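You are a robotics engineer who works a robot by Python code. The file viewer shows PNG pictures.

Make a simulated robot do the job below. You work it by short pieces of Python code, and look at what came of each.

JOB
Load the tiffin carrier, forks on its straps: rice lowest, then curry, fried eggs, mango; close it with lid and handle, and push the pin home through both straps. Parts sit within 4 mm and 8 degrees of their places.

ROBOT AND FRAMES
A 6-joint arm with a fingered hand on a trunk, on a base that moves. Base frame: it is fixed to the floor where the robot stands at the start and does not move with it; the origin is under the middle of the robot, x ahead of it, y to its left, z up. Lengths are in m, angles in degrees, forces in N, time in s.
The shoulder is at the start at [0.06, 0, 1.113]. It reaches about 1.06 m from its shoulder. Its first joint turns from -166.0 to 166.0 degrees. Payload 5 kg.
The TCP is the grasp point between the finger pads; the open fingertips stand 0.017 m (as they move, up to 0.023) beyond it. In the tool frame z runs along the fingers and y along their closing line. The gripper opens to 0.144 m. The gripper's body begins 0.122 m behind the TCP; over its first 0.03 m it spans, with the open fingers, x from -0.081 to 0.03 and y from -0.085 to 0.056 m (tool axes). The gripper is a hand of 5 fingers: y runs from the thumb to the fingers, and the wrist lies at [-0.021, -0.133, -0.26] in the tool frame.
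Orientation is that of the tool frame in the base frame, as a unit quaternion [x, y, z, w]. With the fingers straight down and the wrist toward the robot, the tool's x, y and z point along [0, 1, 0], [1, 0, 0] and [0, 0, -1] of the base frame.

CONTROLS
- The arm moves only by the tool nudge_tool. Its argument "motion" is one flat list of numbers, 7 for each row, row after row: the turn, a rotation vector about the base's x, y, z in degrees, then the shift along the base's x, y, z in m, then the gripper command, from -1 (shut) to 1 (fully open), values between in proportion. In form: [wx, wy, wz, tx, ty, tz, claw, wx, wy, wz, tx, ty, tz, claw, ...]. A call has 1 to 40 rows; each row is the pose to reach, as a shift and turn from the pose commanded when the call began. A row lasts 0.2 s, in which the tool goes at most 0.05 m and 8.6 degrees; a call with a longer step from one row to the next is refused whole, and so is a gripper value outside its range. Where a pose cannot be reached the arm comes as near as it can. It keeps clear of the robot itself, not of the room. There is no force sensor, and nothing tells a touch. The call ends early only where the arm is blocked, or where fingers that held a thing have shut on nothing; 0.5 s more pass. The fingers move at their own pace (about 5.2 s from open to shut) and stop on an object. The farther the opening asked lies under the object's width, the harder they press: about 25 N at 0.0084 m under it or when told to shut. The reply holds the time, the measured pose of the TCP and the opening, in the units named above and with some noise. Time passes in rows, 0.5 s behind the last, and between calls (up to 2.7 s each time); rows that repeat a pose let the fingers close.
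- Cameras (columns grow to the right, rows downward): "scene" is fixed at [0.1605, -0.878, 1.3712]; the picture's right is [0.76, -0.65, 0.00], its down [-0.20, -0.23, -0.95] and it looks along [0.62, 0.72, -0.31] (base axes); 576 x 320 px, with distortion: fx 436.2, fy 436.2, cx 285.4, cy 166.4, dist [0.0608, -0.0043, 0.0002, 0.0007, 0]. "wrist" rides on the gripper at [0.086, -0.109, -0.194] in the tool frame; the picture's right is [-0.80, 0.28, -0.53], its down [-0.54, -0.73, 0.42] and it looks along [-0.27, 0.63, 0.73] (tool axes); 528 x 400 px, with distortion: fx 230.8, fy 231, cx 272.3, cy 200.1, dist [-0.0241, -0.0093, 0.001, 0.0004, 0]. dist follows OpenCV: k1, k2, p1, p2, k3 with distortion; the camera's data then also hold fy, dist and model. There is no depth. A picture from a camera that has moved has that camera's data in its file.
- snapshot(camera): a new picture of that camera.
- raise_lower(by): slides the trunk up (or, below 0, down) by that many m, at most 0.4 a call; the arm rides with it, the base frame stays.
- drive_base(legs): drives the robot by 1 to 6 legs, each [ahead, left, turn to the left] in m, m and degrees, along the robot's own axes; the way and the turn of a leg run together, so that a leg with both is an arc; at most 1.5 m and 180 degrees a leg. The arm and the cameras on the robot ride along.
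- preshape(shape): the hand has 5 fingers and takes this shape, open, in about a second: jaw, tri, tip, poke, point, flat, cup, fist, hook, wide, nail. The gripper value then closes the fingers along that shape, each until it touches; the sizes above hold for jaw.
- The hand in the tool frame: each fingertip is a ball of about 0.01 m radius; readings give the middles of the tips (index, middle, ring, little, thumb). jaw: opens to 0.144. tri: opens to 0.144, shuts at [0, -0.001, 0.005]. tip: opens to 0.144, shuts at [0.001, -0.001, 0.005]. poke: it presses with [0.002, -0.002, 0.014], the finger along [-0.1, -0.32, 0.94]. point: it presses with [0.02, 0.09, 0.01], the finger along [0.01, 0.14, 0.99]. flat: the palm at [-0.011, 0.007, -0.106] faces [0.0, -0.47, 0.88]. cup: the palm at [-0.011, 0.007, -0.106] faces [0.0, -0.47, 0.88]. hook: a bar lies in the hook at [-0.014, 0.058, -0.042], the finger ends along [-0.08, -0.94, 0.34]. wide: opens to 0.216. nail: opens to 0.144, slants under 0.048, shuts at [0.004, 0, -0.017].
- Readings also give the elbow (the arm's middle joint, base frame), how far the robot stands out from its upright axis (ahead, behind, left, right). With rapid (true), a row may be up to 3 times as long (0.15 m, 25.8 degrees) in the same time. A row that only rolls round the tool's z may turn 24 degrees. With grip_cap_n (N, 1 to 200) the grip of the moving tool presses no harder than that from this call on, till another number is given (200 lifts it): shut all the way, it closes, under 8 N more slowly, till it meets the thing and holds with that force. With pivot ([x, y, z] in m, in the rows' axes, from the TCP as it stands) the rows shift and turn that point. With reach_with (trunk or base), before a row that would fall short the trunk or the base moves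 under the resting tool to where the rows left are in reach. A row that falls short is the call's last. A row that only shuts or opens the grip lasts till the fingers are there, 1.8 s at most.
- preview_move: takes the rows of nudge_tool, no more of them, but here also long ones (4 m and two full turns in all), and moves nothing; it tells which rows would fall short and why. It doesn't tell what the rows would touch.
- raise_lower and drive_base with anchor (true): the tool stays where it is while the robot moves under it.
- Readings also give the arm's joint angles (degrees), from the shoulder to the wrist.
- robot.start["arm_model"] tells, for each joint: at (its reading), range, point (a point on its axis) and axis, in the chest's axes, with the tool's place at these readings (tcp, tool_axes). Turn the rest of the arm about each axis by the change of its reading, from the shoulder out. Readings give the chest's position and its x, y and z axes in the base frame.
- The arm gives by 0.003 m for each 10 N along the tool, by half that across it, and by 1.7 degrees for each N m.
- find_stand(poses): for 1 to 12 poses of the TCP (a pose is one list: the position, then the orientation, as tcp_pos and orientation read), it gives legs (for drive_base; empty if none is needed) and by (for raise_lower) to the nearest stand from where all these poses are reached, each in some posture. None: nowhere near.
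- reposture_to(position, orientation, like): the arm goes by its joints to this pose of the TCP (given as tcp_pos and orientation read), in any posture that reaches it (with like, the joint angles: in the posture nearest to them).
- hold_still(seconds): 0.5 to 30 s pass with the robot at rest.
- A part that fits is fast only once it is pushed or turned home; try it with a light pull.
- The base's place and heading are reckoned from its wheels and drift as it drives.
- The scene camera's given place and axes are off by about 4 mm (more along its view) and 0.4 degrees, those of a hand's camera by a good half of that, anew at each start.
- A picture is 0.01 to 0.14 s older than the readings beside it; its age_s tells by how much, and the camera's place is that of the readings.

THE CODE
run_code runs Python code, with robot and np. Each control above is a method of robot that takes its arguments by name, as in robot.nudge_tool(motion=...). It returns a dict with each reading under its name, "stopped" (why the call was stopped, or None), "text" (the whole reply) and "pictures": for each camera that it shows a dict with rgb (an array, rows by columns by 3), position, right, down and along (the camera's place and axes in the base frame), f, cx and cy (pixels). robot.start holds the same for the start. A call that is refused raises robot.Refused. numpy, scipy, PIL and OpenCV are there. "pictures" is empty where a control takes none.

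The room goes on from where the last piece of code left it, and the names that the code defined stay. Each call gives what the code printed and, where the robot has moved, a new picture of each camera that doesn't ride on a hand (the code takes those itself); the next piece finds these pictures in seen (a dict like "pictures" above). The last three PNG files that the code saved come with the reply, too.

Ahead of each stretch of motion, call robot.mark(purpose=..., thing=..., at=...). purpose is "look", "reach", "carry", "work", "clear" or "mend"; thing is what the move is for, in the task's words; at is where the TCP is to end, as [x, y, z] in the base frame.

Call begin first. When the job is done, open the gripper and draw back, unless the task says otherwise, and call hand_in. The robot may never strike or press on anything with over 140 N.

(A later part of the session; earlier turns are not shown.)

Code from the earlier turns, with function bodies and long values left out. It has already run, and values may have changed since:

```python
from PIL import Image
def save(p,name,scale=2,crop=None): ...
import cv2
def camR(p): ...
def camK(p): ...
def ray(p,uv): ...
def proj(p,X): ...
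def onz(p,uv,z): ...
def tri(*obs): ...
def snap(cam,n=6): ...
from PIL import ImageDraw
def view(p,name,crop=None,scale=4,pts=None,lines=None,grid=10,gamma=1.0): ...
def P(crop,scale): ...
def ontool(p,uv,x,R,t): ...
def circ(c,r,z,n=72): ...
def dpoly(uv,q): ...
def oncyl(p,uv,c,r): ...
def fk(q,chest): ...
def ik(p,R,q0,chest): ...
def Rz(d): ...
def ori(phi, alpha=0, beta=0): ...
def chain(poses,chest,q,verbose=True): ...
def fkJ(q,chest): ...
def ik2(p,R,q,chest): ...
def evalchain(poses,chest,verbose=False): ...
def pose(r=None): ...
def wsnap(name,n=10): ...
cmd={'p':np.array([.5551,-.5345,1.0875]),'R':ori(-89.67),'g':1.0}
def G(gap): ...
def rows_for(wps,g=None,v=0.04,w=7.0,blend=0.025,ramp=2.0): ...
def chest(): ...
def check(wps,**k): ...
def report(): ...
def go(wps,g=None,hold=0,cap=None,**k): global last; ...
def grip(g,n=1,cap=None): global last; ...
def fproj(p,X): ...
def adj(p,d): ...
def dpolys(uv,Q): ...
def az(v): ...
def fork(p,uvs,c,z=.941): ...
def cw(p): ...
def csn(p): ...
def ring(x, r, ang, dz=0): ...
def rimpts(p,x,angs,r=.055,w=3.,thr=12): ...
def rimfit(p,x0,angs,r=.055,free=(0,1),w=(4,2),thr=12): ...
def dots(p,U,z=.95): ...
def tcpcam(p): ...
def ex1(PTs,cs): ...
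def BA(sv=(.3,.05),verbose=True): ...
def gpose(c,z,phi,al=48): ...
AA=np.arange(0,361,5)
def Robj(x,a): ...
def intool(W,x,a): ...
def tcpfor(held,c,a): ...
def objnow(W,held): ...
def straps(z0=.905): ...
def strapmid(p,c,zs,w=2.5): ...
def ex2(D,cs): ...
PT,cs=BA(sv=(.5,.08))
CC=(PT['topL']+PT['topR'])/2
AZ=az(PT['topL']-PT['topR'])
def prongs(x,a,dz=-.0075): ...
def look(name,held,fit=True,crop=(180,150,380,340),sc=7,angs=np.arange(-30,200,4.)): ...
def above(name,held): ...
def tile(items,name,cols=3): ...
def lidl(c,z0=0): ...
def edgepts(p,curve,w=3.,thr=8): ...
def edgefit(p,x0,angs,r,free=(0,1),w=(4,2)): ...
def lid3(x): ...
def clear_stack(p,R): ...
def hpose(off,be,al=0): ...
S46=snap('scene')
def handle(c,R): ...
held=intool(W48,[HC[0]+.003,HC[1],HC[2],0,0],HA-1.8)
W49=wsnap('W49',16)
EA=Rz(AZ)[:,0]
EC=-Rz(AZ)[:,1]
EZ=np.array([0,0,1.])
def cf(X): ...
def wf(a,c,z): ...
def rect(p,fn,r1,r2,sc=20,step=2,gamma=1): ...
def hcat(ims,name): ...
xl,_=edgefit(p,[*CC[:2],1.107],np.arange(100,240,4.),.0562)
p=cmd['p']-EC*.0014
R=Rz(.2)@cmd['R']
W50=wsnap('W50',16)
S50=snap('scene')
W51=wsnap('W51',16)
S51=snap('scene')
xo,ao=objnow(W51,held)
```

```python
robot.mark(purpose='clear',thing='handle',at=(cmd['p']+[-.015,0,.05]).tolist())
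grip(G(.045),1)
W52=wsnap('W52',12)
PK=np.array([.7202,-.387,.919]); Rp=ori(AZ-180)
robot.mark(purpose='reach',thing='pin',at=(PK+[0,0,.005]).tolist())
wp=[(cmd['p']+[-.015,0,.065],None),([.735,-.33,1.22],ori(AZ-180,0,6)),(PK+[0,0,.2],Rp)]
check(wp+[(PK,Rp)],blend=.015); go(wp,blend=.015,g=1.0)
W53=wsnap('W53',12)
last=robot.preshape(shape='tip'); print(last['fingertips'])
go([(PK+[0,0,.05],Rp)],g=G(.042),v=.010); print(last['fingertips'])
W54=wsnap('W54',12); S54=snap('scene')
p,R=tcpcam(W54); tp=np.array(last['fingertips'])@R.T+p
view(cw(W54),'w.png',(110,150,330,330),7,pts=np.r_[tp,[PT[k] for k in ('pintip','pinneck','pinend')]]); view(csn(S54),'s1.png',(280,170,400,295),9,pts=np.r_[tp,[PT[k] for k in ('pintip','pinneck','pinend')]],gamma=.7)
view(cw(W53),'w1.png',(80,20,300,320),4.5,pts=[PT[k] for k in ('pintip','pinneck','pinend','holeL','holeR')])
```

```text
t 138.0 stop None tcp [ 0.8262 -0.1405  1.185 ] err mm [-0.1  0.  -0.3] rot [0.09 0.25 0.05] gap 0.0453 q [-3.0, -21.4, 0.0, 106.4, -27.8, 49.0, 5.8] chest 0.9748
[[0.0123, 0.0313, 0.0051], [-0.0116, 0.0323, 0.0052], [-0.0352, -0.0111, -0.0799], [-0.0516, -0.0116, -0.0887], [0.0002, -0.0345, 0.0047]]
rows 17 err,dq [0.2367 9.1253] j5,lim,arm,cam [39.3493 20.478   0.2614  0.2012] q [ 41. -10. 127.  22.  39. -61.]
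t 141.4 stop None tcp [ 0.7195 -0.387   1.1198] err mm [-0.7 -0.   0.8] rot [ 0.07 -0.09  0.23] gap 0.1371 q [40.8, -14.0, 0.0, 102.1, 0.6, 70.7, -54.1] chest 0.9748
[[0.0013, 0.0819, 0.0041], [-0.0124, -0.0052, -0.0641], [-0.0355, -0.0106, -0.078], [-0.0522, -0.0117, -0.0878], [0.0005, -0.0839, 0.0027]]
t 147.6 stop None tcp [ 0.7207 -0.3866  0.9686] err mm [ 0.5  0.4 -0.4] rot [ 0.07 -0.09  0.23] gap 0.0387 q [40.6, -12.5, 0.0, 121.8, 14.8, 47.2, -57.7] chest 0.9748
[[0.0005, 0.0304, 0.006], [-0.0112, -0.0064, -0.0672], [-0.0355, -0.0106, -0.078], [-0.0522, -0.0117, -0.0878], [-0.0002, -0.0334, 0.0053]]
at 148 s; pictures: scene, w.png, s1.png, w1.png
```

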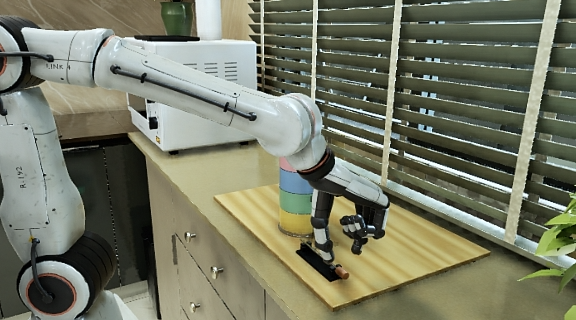

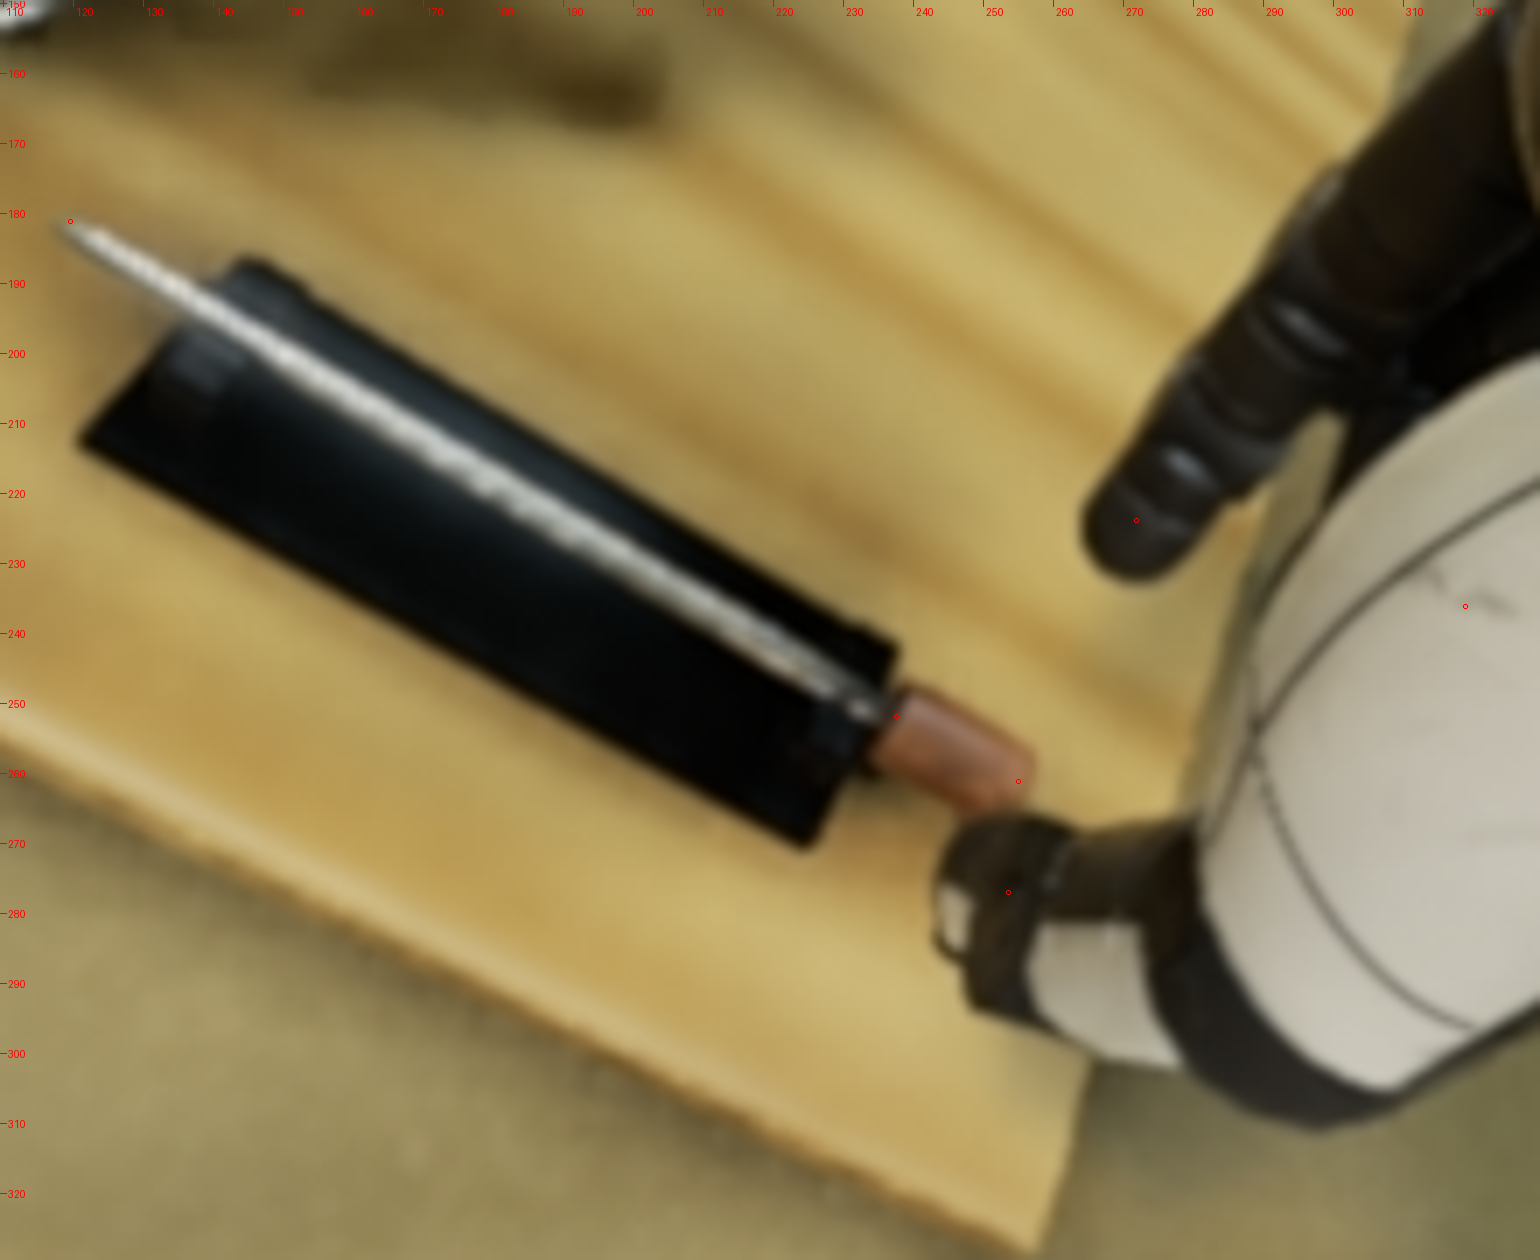

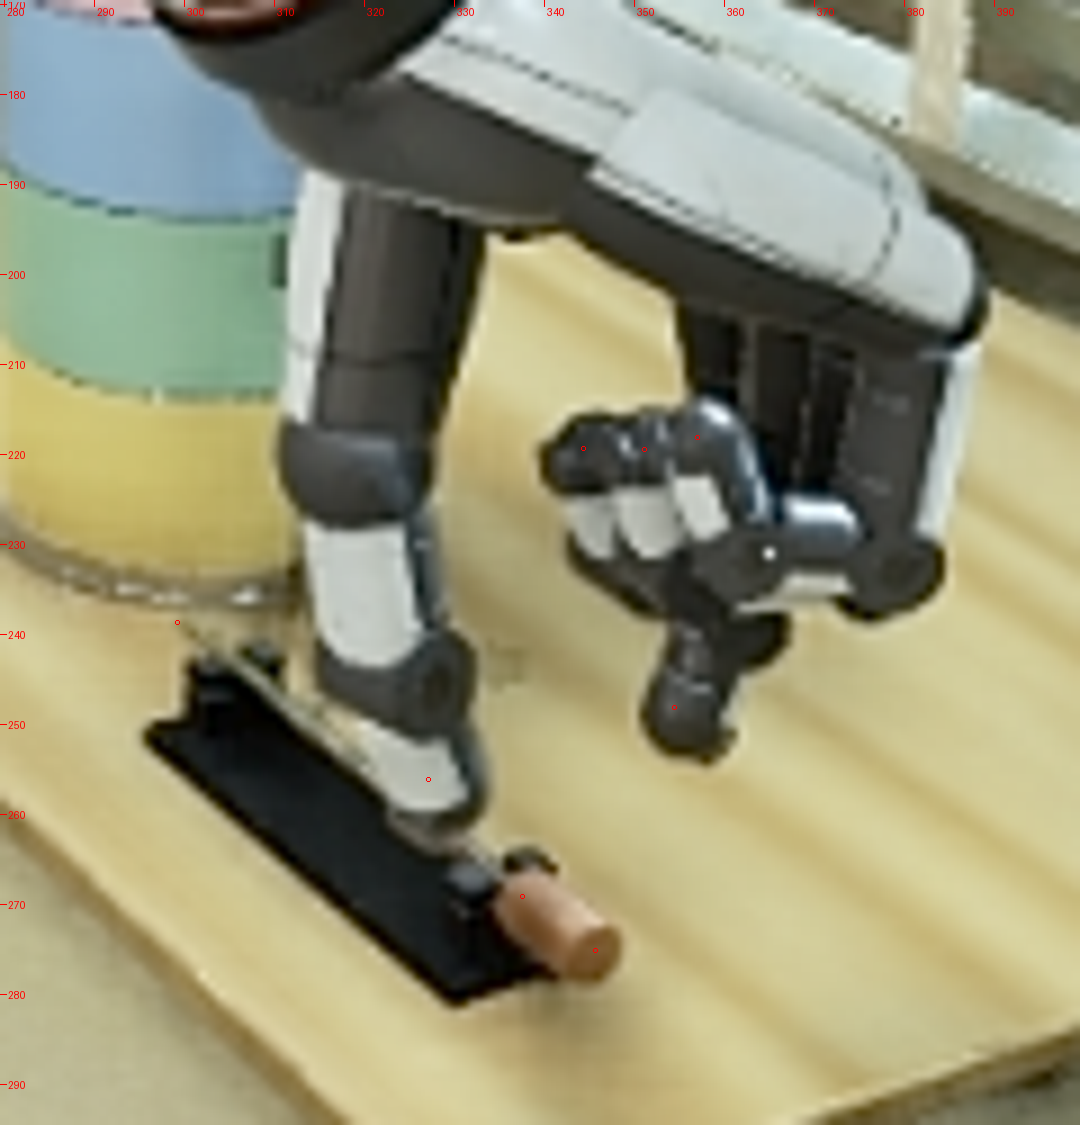

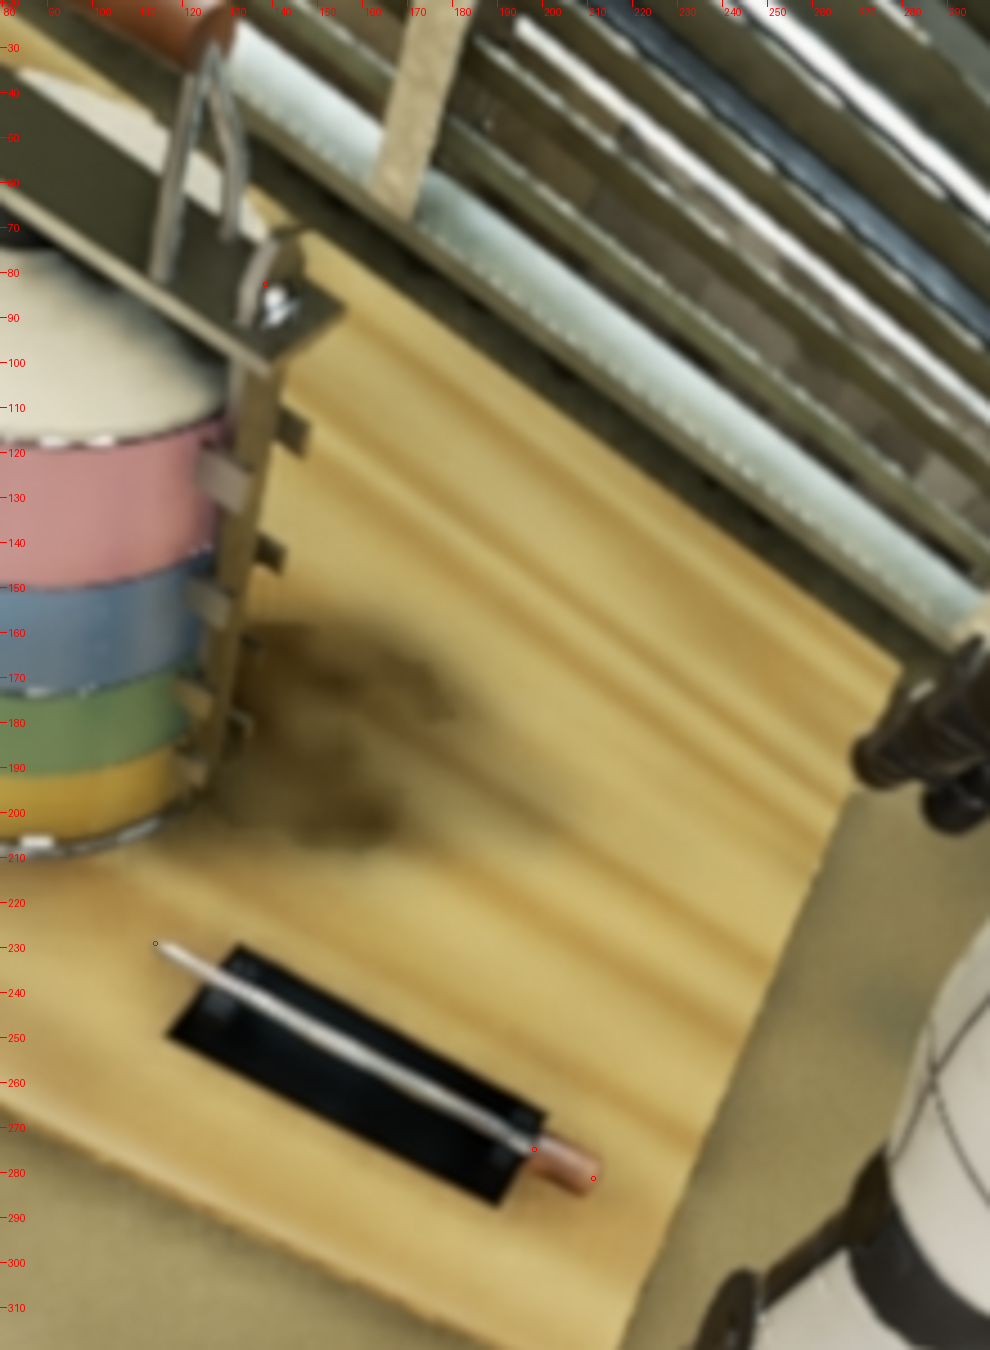

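```python
PK=np.array([.7195,-.3878,.9192]); pp=PK-Rp@[.0003,-.0012,.0056]
go([(pp,Rp)],g=G(.032),v=.012)
W55=wsnap('W55',12); print(tcpcam(W55)[0]-pp)
grip(G(.004),1,cap=25)
W56=wsnap('W56',12); S56=snap('scene')
p,R=tcpcam(W56); tp=np.array(last['fingertips'])@R.T+p
view(cw(W55),'w1.png',(110,140,310,300),7); view(cw(W56),'w.png',(110,140,310,300),7,pts=tp); view(csn(S56),'s1.png',(285,205,385,295),11,pts=tp,gamma=.7)
```

```text
t 149.1 stop None tcp [ 0.721  -0.387   0.9244] err mm [ 0.4  1.3 -0.4] rot [ 0.07 -0.09  0.23] gap 0.0326 q [40.8, -9.9, 0.0, 125.9, 21.1, 40.4, -61.5] chest 0.9748
[ 0.0007 -0.0009 -0.0011]
t 150.4 stop None tcp [ 0.7209 -0.387   0.9245] err mm [ 0.3  1.3 -0.3] rot [ 0.07 -0.09  0.23] gap 0.0151 q [40.8, -10.0, 0.0, 126.0, 21.1, 40.4, -61.4] chest 0.9748
[[0.0013, 0.0132, 0.0052], [-0.0117, -0.0047, -0.0762], [-0.0346, -0.01, -0.0863], [-0.0501, -0.0091, -0.0961], [0.0006, -0.0156, 0.0023]]
at 150 s; pictures: scene, w1.png, w.png, s1.png
```

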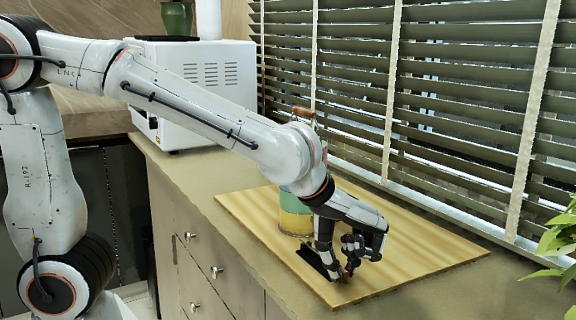

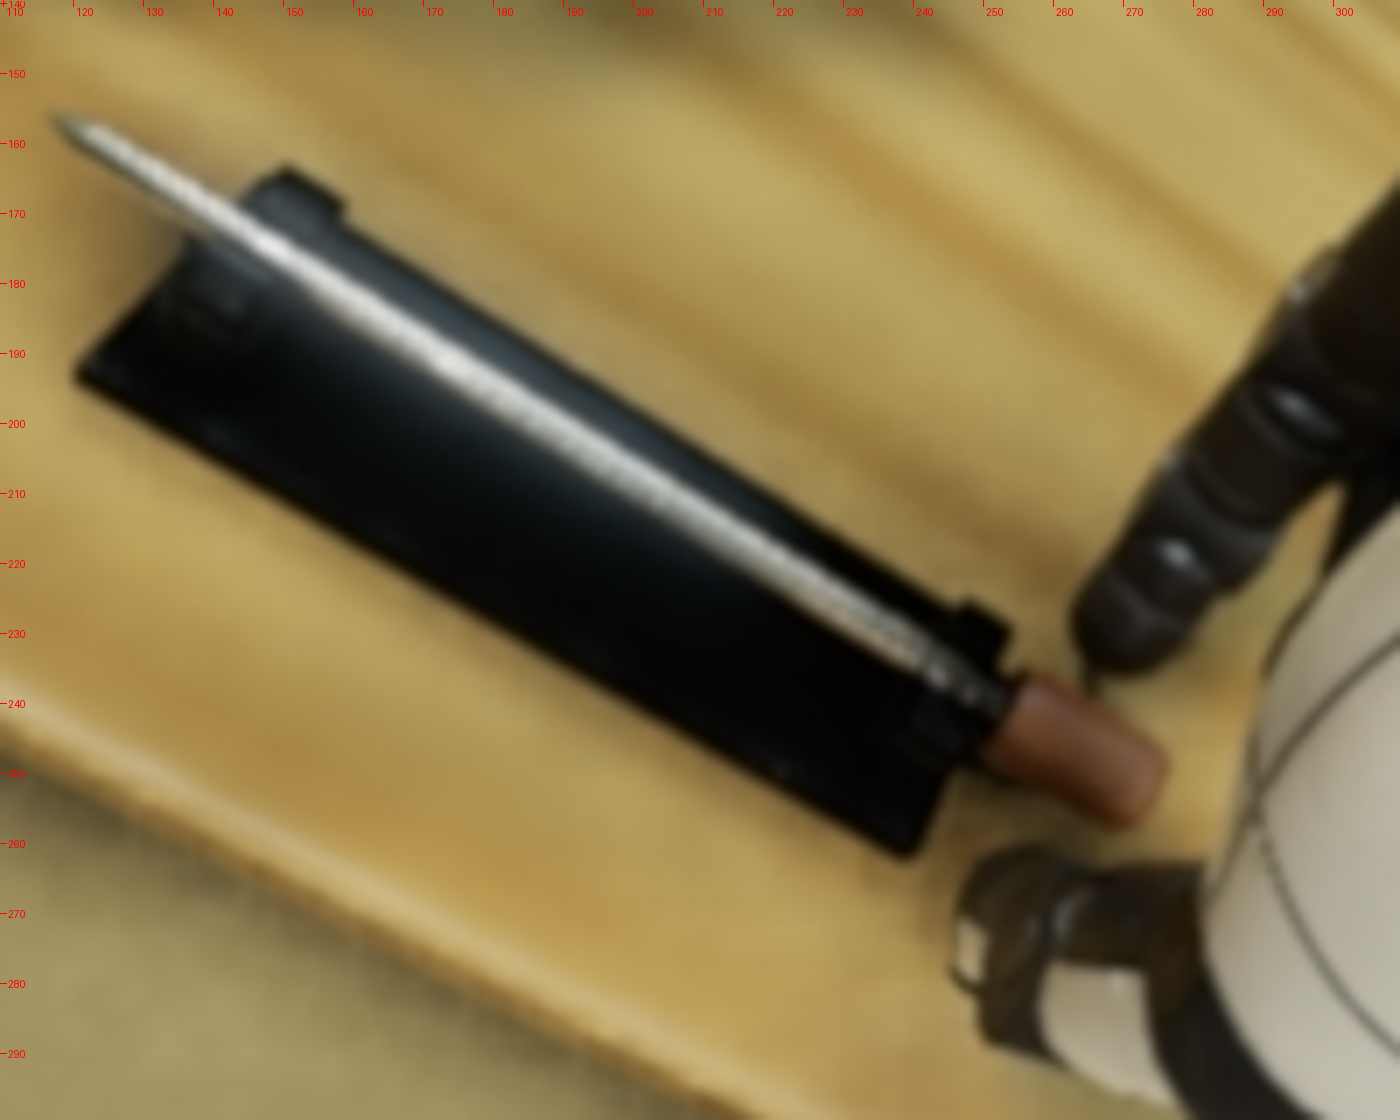

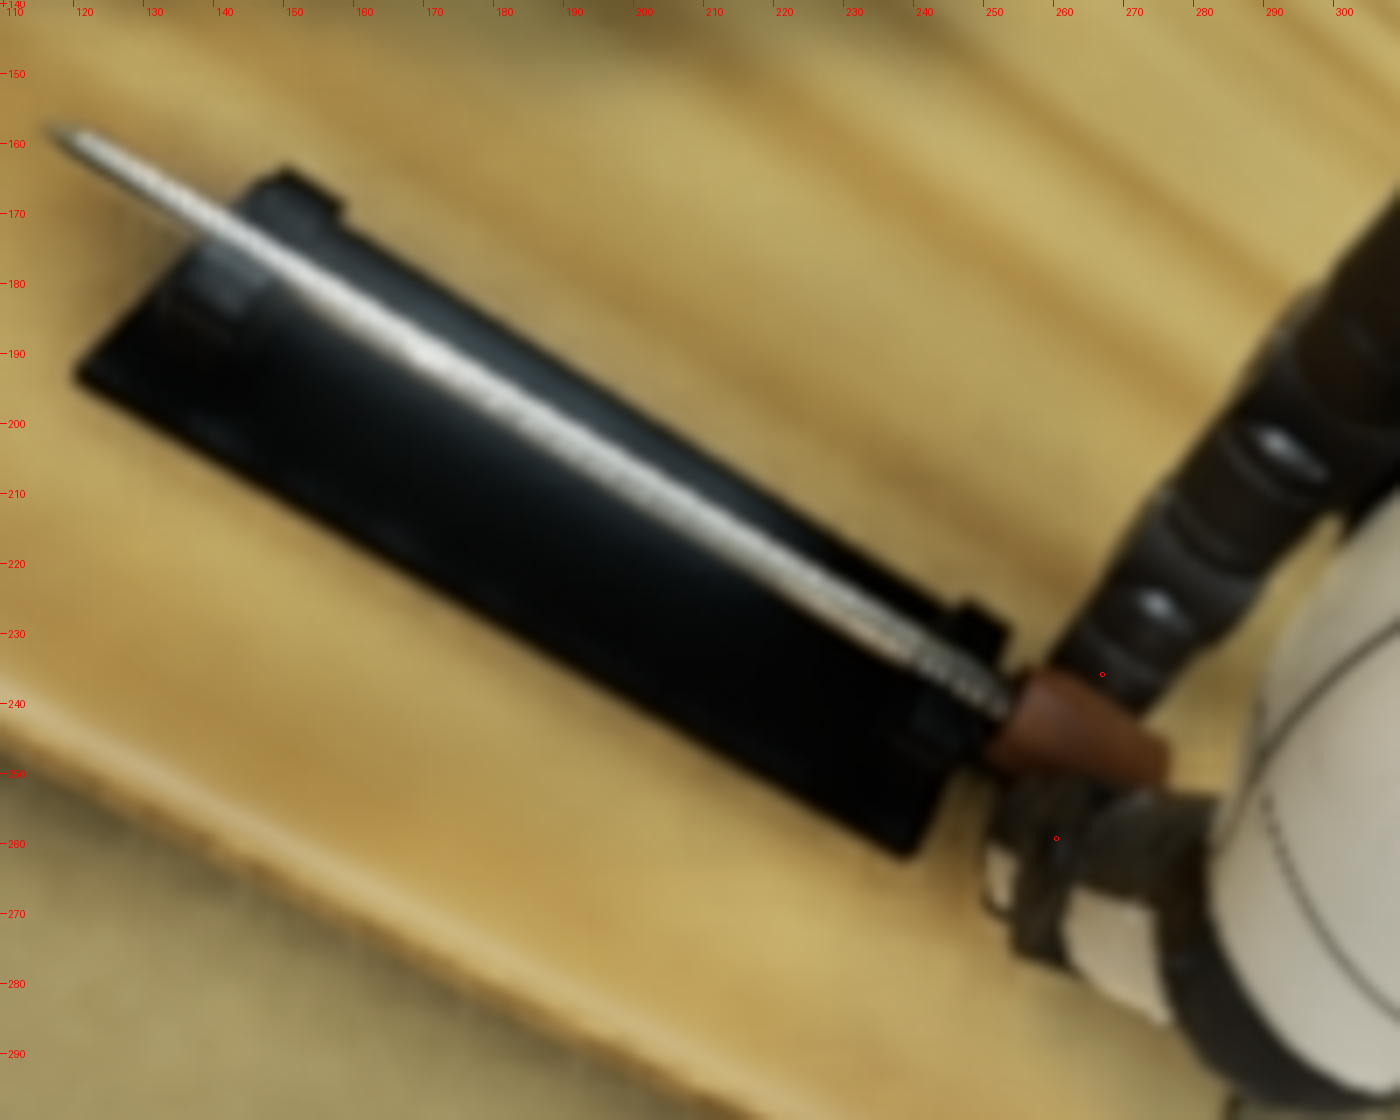

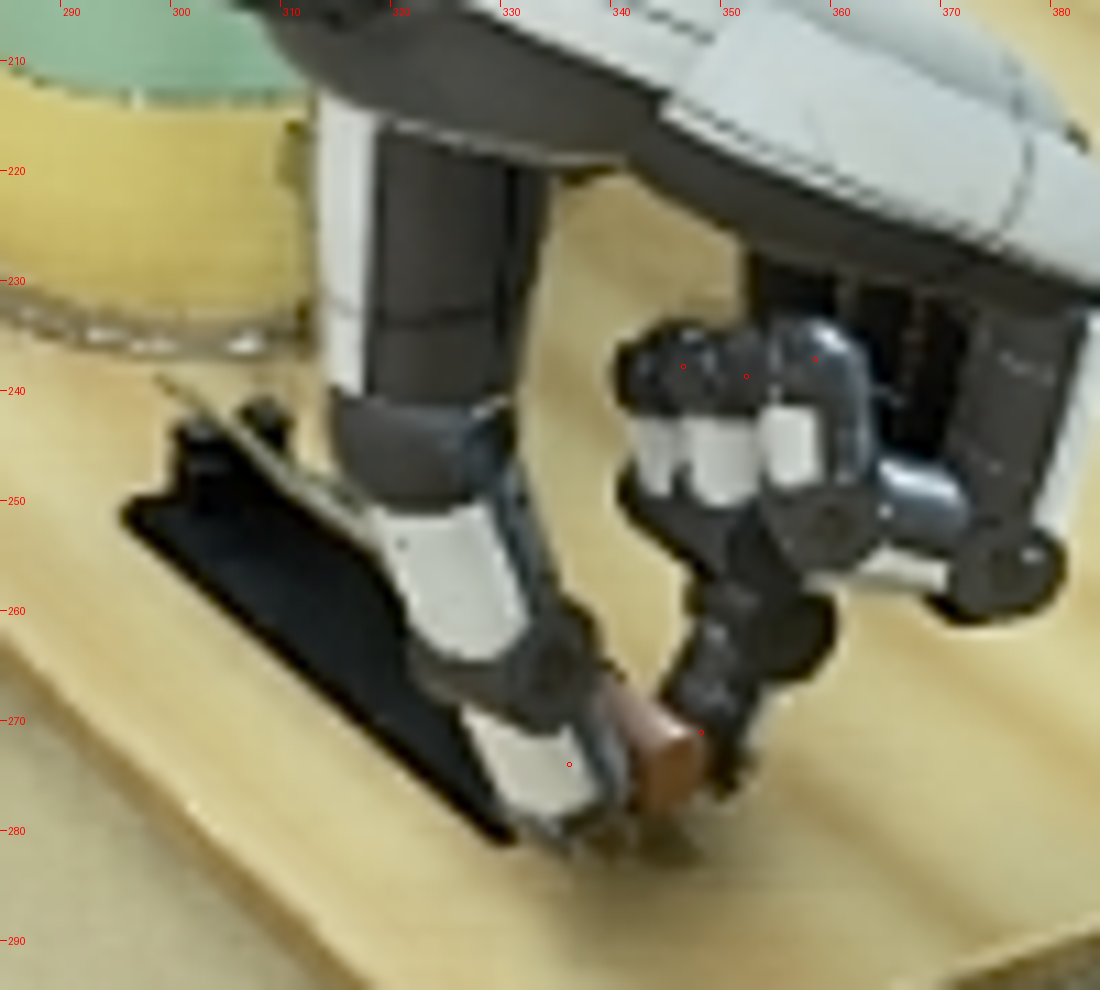

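```python
robot.mark(purpose='carry',thing='pin',at=(wf(-235,0,1145)).tolist())
go([(cmd['p']+[0,0,.025],None)],v=.008)
W57=wsnap('W57',12); S57=snap('scene'); print(last['fingertips'])
a=P((110,140),7); t,R=tcpcam(W56)
tipW=onz(cw(W56),a(40,123),.9185); neckW=onz(cw(W56),a(1010,712),.919); print(tipW,neckW,np.linalg.norm(tipW-neckW),az(tipW-neckW))
pinT=np.array([R.T@(tipW-t),R.T@(neckW-t)]); print(pinT)
t,R=tcpcam(W57); L=pinT@R.T+t
view(cw(W57),'w.png',(100,130,310,300),7,pts=L); view(csn(S57),'s1.png',(285,205,385,295),11,pts=L,gamma=.7)
```

```text
t 152.1 stop None tcp [ 0.721  -0.3869  0.9494] err mm [ 0.4  1.4 -0.4] rot [-0.02 -0.16  0.23] gap 0.015 q [40.7, -11.5, 0.0, 123.7, 17.4, 44.2, -59.2] chest 0.9748
[[0.0013, 0.0132, 0.0052], [-0.0122, -0.003, -0.0837], [-0.0361, -0.0059, -0.093], [-0.0528, -0.007, -0.0999], [0.0006, -0.0156, 0.0023]]
[ 0.7502 -0.232   0.9185] [ 0.7229 -0.3759  0.919 ] 0.14654304440555352 79.25812669421963
[[ 0.1598 -0.0015  0.0054]
 [ 0.0133 -0.0009  0.0047]]
at 152 s; pictures: scene, w.png, s1.png
```

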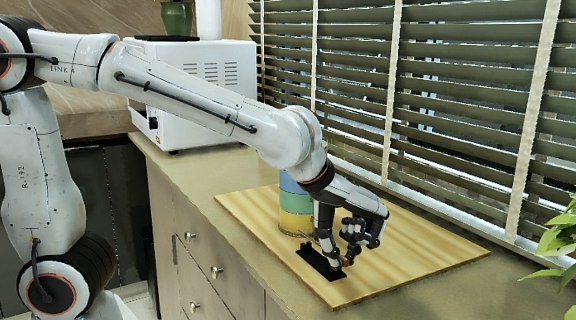

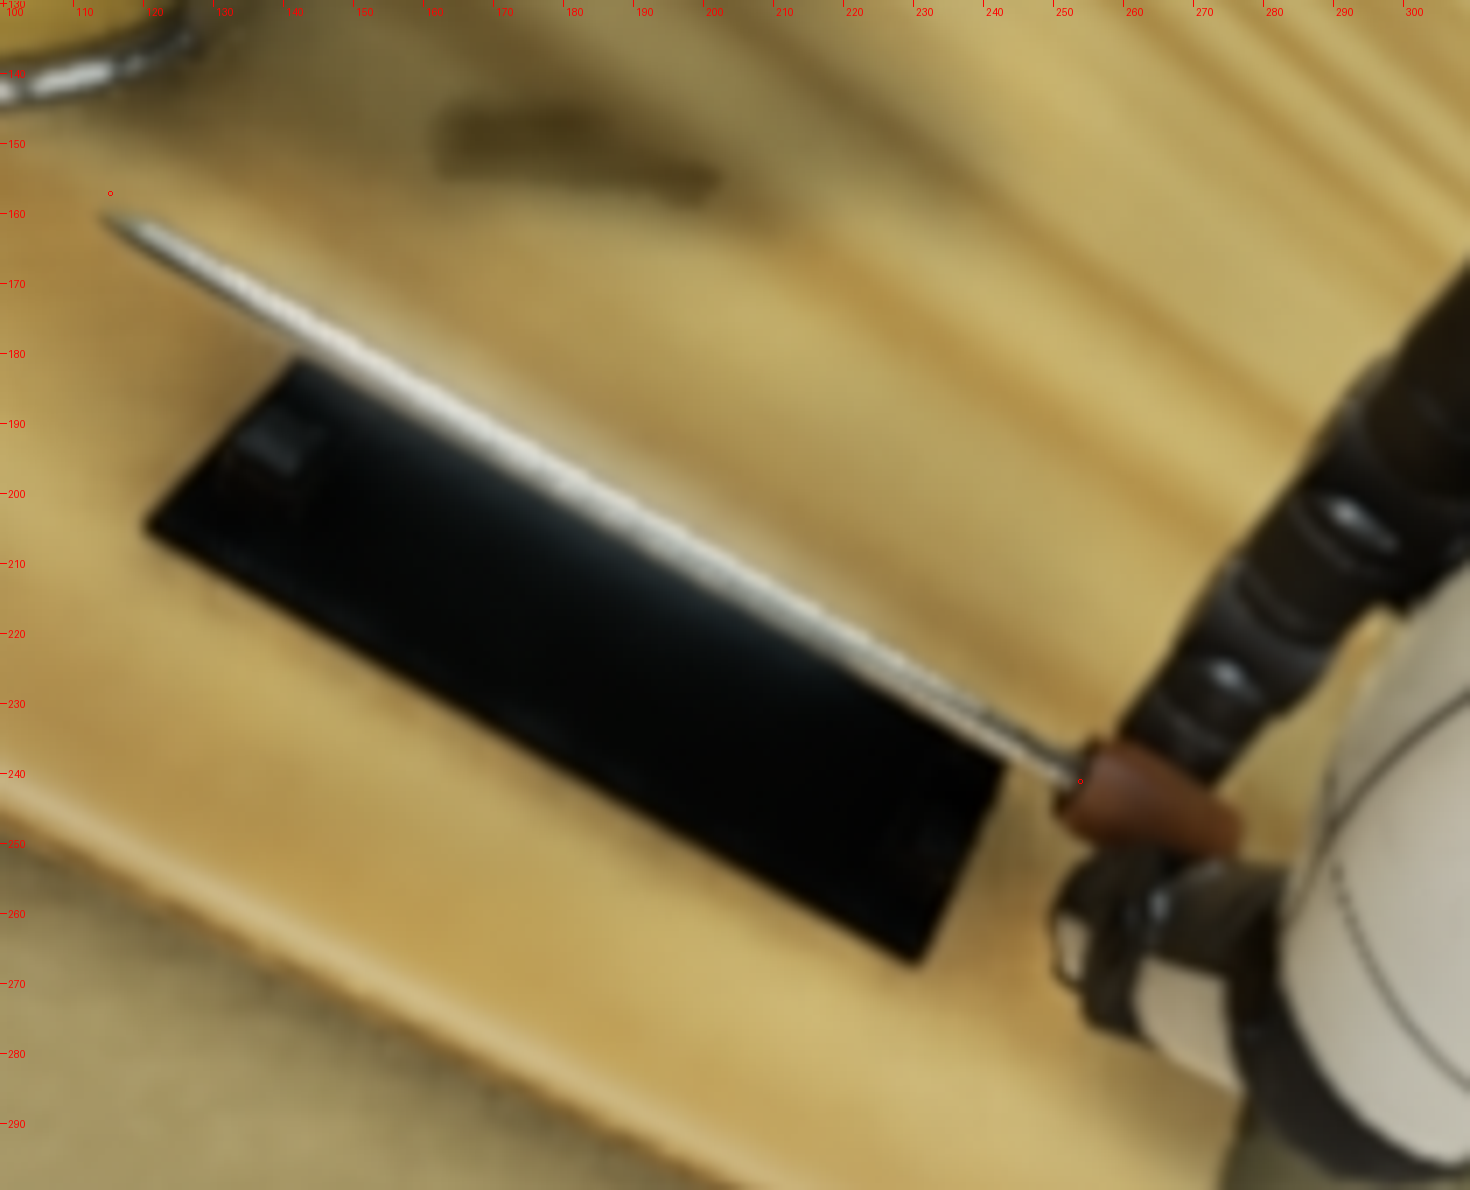

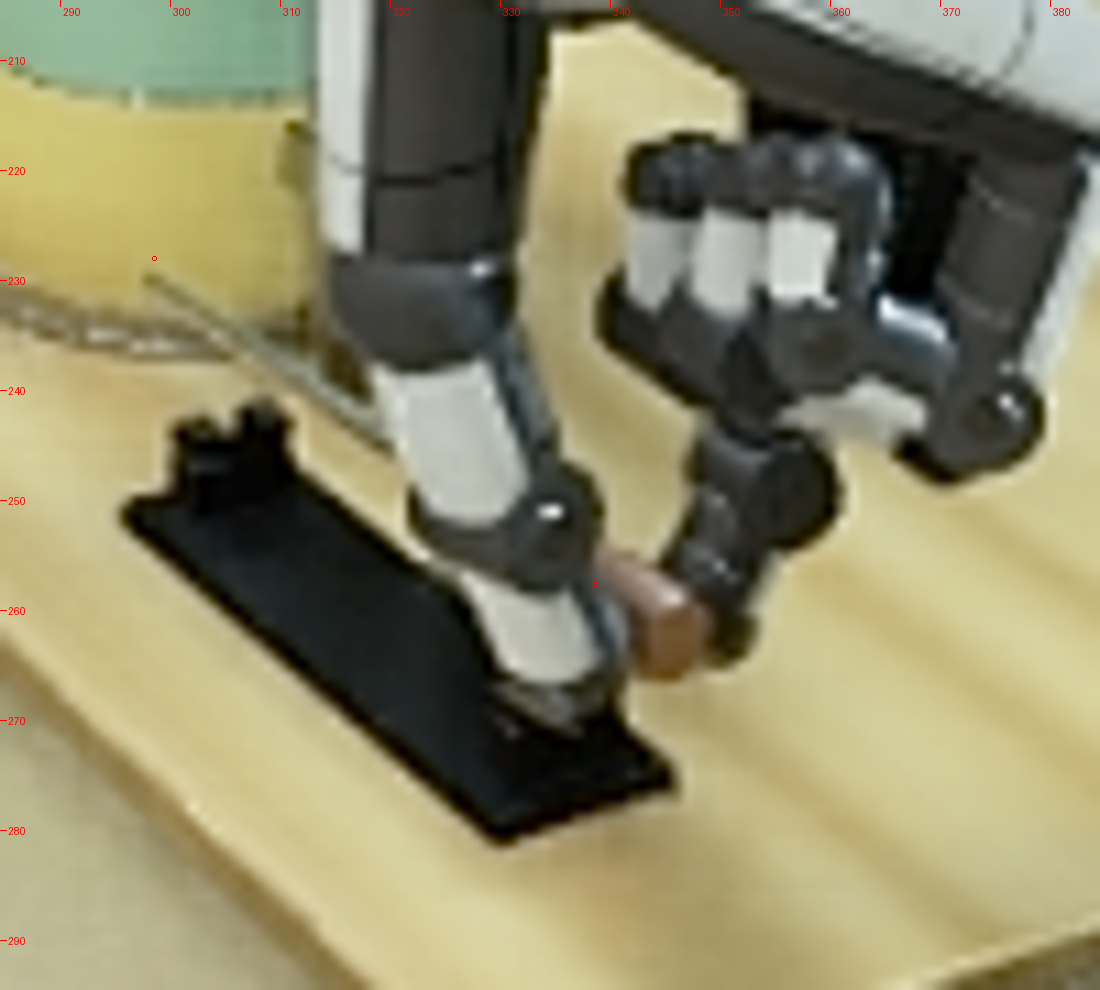

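```python
a=P((100,130),7); b=P((285,205),11)
X,e=tri((cw(W57),a(97,213)),(csn(S57),b(143,275))); print(X,e,R.T@(X-t))
pinT[0]=R.T@(X-t)
def pinpose(tip,dirw,Rref):
    d=pinT[0]-pinT[1]; d=Rref@d/np.linalg.norm(d); Rn=cv2.Rodrigues(np.cross(d,dirw))[0]@Rref
    return np.array(tip)-Rn@pinT[0],Rn
tg=pinpose(wf(-82,0,1141),EA,ori(AZ-180,0,-15))
wp=[(cmd['p']+[0,-.005,.06],None),(tg[0]-EA*.012+[0,0,-.002],tg[1]),tg]
check(wp,blend=.01); go(wp,blend=.01,v=.03,ramp=3)
W58=wsnap('W58',16); S58=snap('scene'); t,R=tcpcam(W58); L=pinT@R.T+t; print(cf(L))
def holes(r=3.3,z=1140):
    t=np.radians(AA); return [wf(0*t+a_,r*np.cos(t),z+r*np.sin(t)) for a_ in (-60.5,57.5)]
view(cw(W58),'w.png',(60,100,290,280),6,pts=L,lines=holes()); view(csn(S58),'s1.png',(275,100,405,180),11,pts=L,lines=holes(),gamma=.7)
```

```text
[ 0.7484 -0.2299  0.941 ] [0.4, 0.4] [ 0.1603 -0.0035  0.0085]
rows 8 err,dq [ 0.1564 12.0741] j5,lim,arm,cam [45.5277 24.4666  0.2627  0.2013] q [ 33.   8.  72. -20.  96. -49.]
t 154.7 stop None tcp [ 0.7835 -0.3957  1.1443] err mm [ 1.2  0.3 -0.8] rot [-0.04 -0.   -0.14] gap 0.015 q [32.8, 7.7, 0.0, 72.1, -20.5, 95.5, -48.5] chest 0.9733
[[ -80.7782    1.6996 1139.4012]
 [-227.884     1.1771 1139.6536]]
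at 155 s; pictures: scene, w.png, s1.png
```

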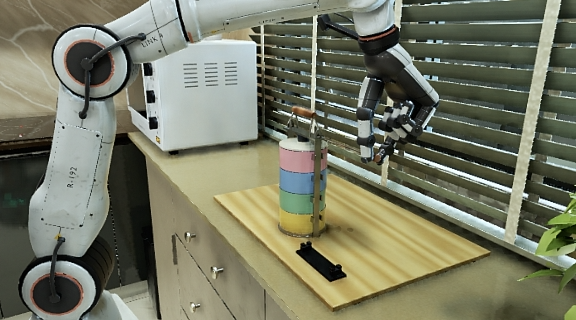

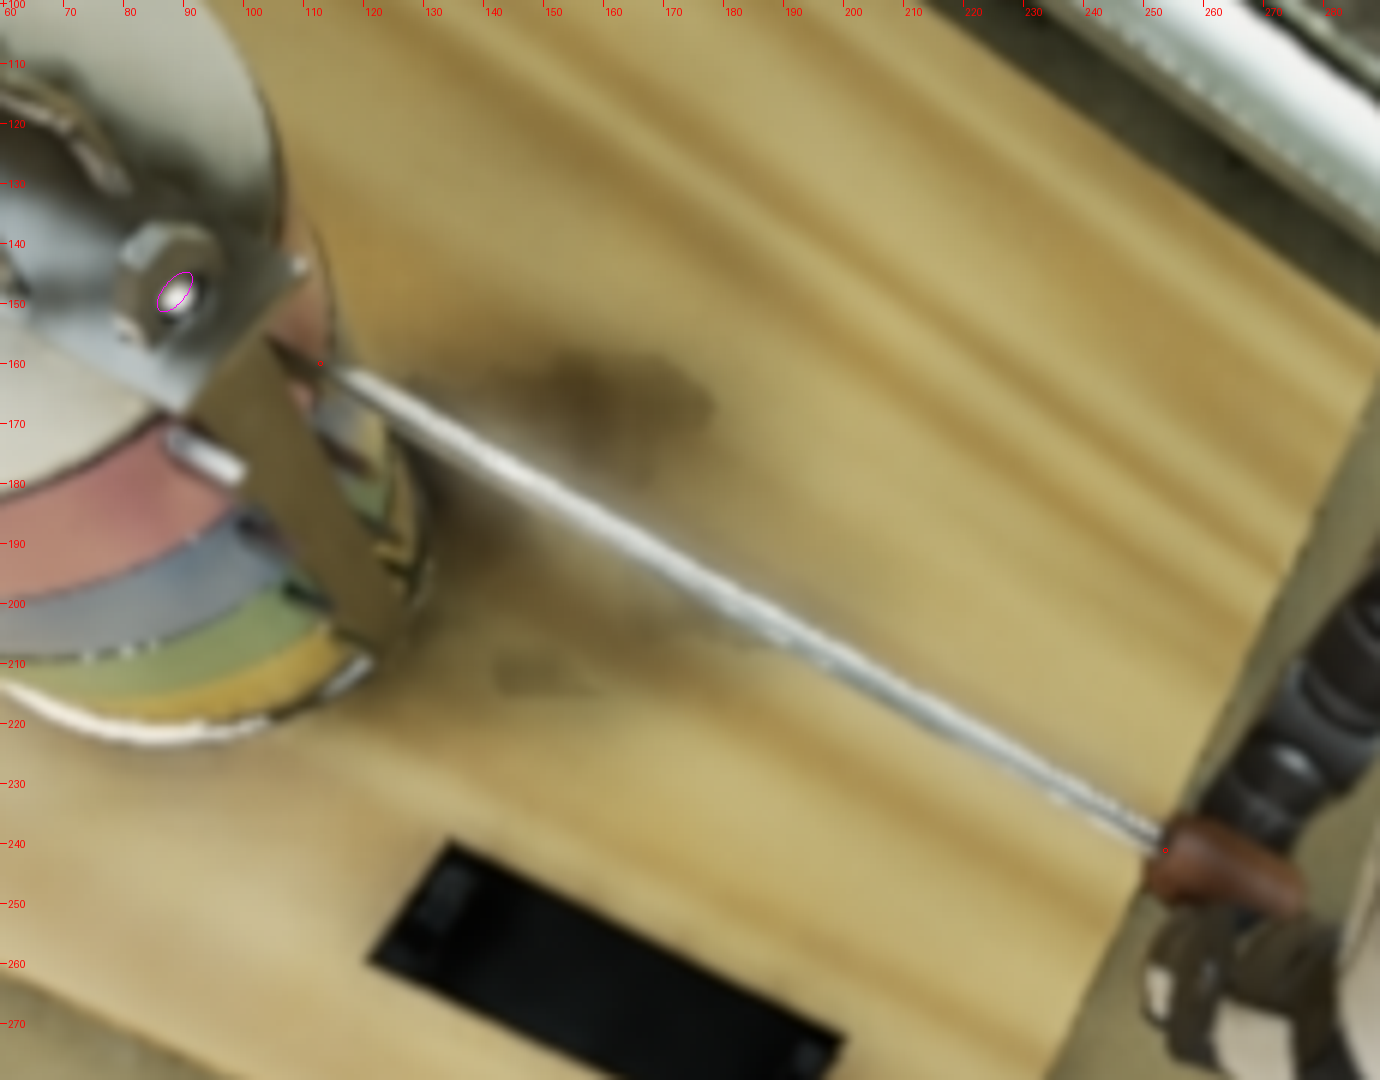

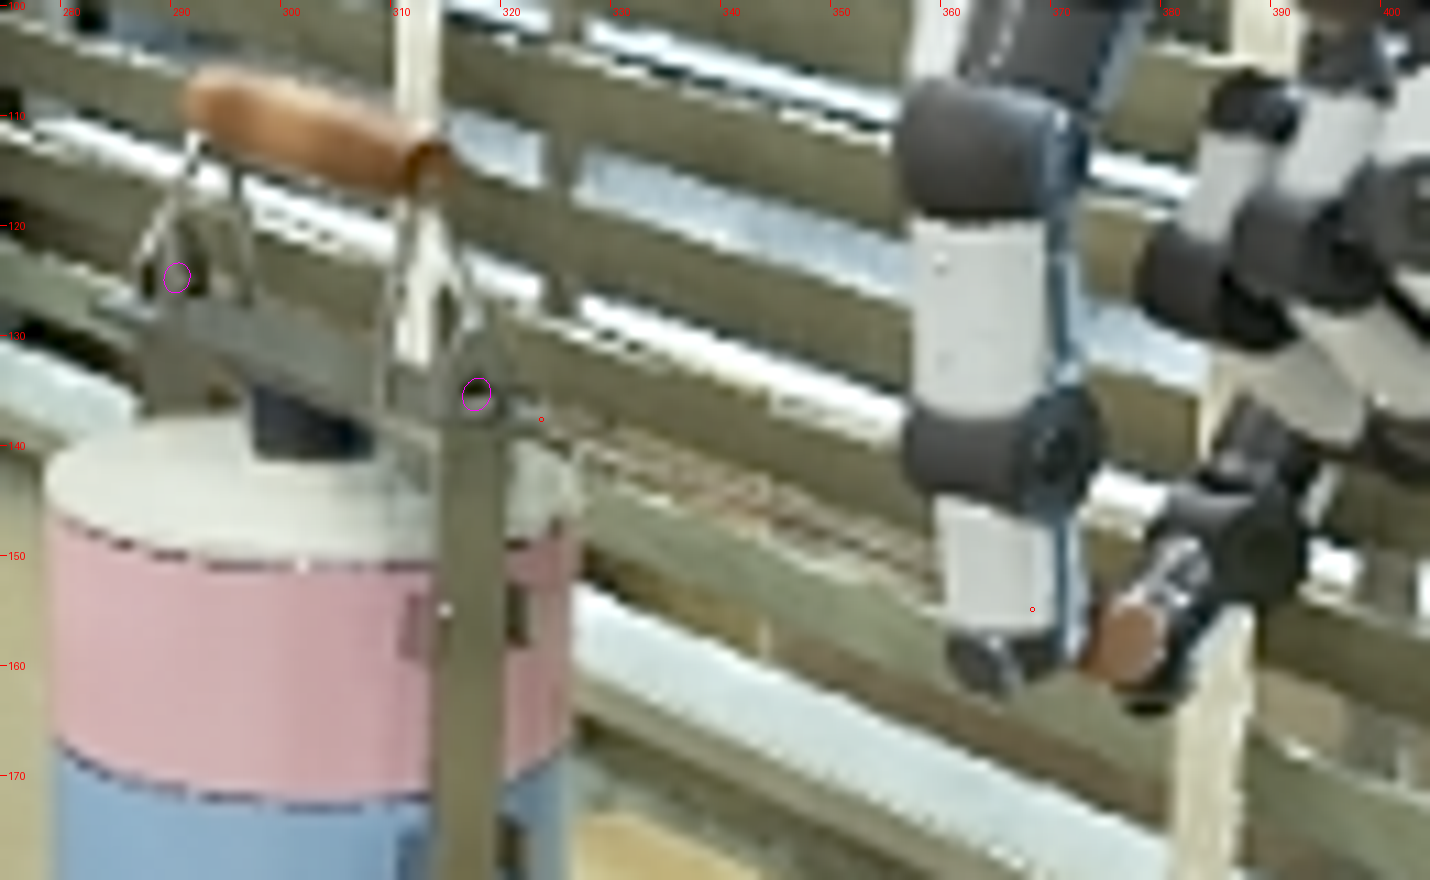

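```python
def sdiff(S,B,k=3):
    q=dict(csn(S)); A=S['rgb'].astype(float); Bb=B['rgb'].astype(float); g=np.median(A[60:100,440:540]/(Bb[60:100,440:540]+1e-3),axis=(0,1))
    q['rgb']=np.clip(128+k*(A-Bb*g),0,255).astype(np.uint8); return q
def rodl(L,p,r=.0025):
    d=L[0]-L[1]; n=np.cross(d,L[0]-p['position']); n*=r/np.linalg.norm(n); e=d/np.linalg.norm(d)*.008
    return [np.r_[np.linspace(L[1]+n,L[0]-e+n,8),[L[0]],np.linspace(L[0]-e-n,L[1]-n,8)]]
S58=snap('scene',12)
view(sdiff(S58,S46,2),'s1.png',(305,120,385,170),18,lines=rodl(L,csn(S58)))
view(csn(S58),'s2.png',(305,120,385,170),18)
view(cw(W58),'w.png',(65,120,165,200),14,lines=rodl(L,cw(W58))+holes()+straps(1.1)+[wf(np.linspace(-60,-220,10),np.zeros(10),np.full(10,1140))])
```

```text
at 155 s; pictures: s1.png, s2.png, w.png
```

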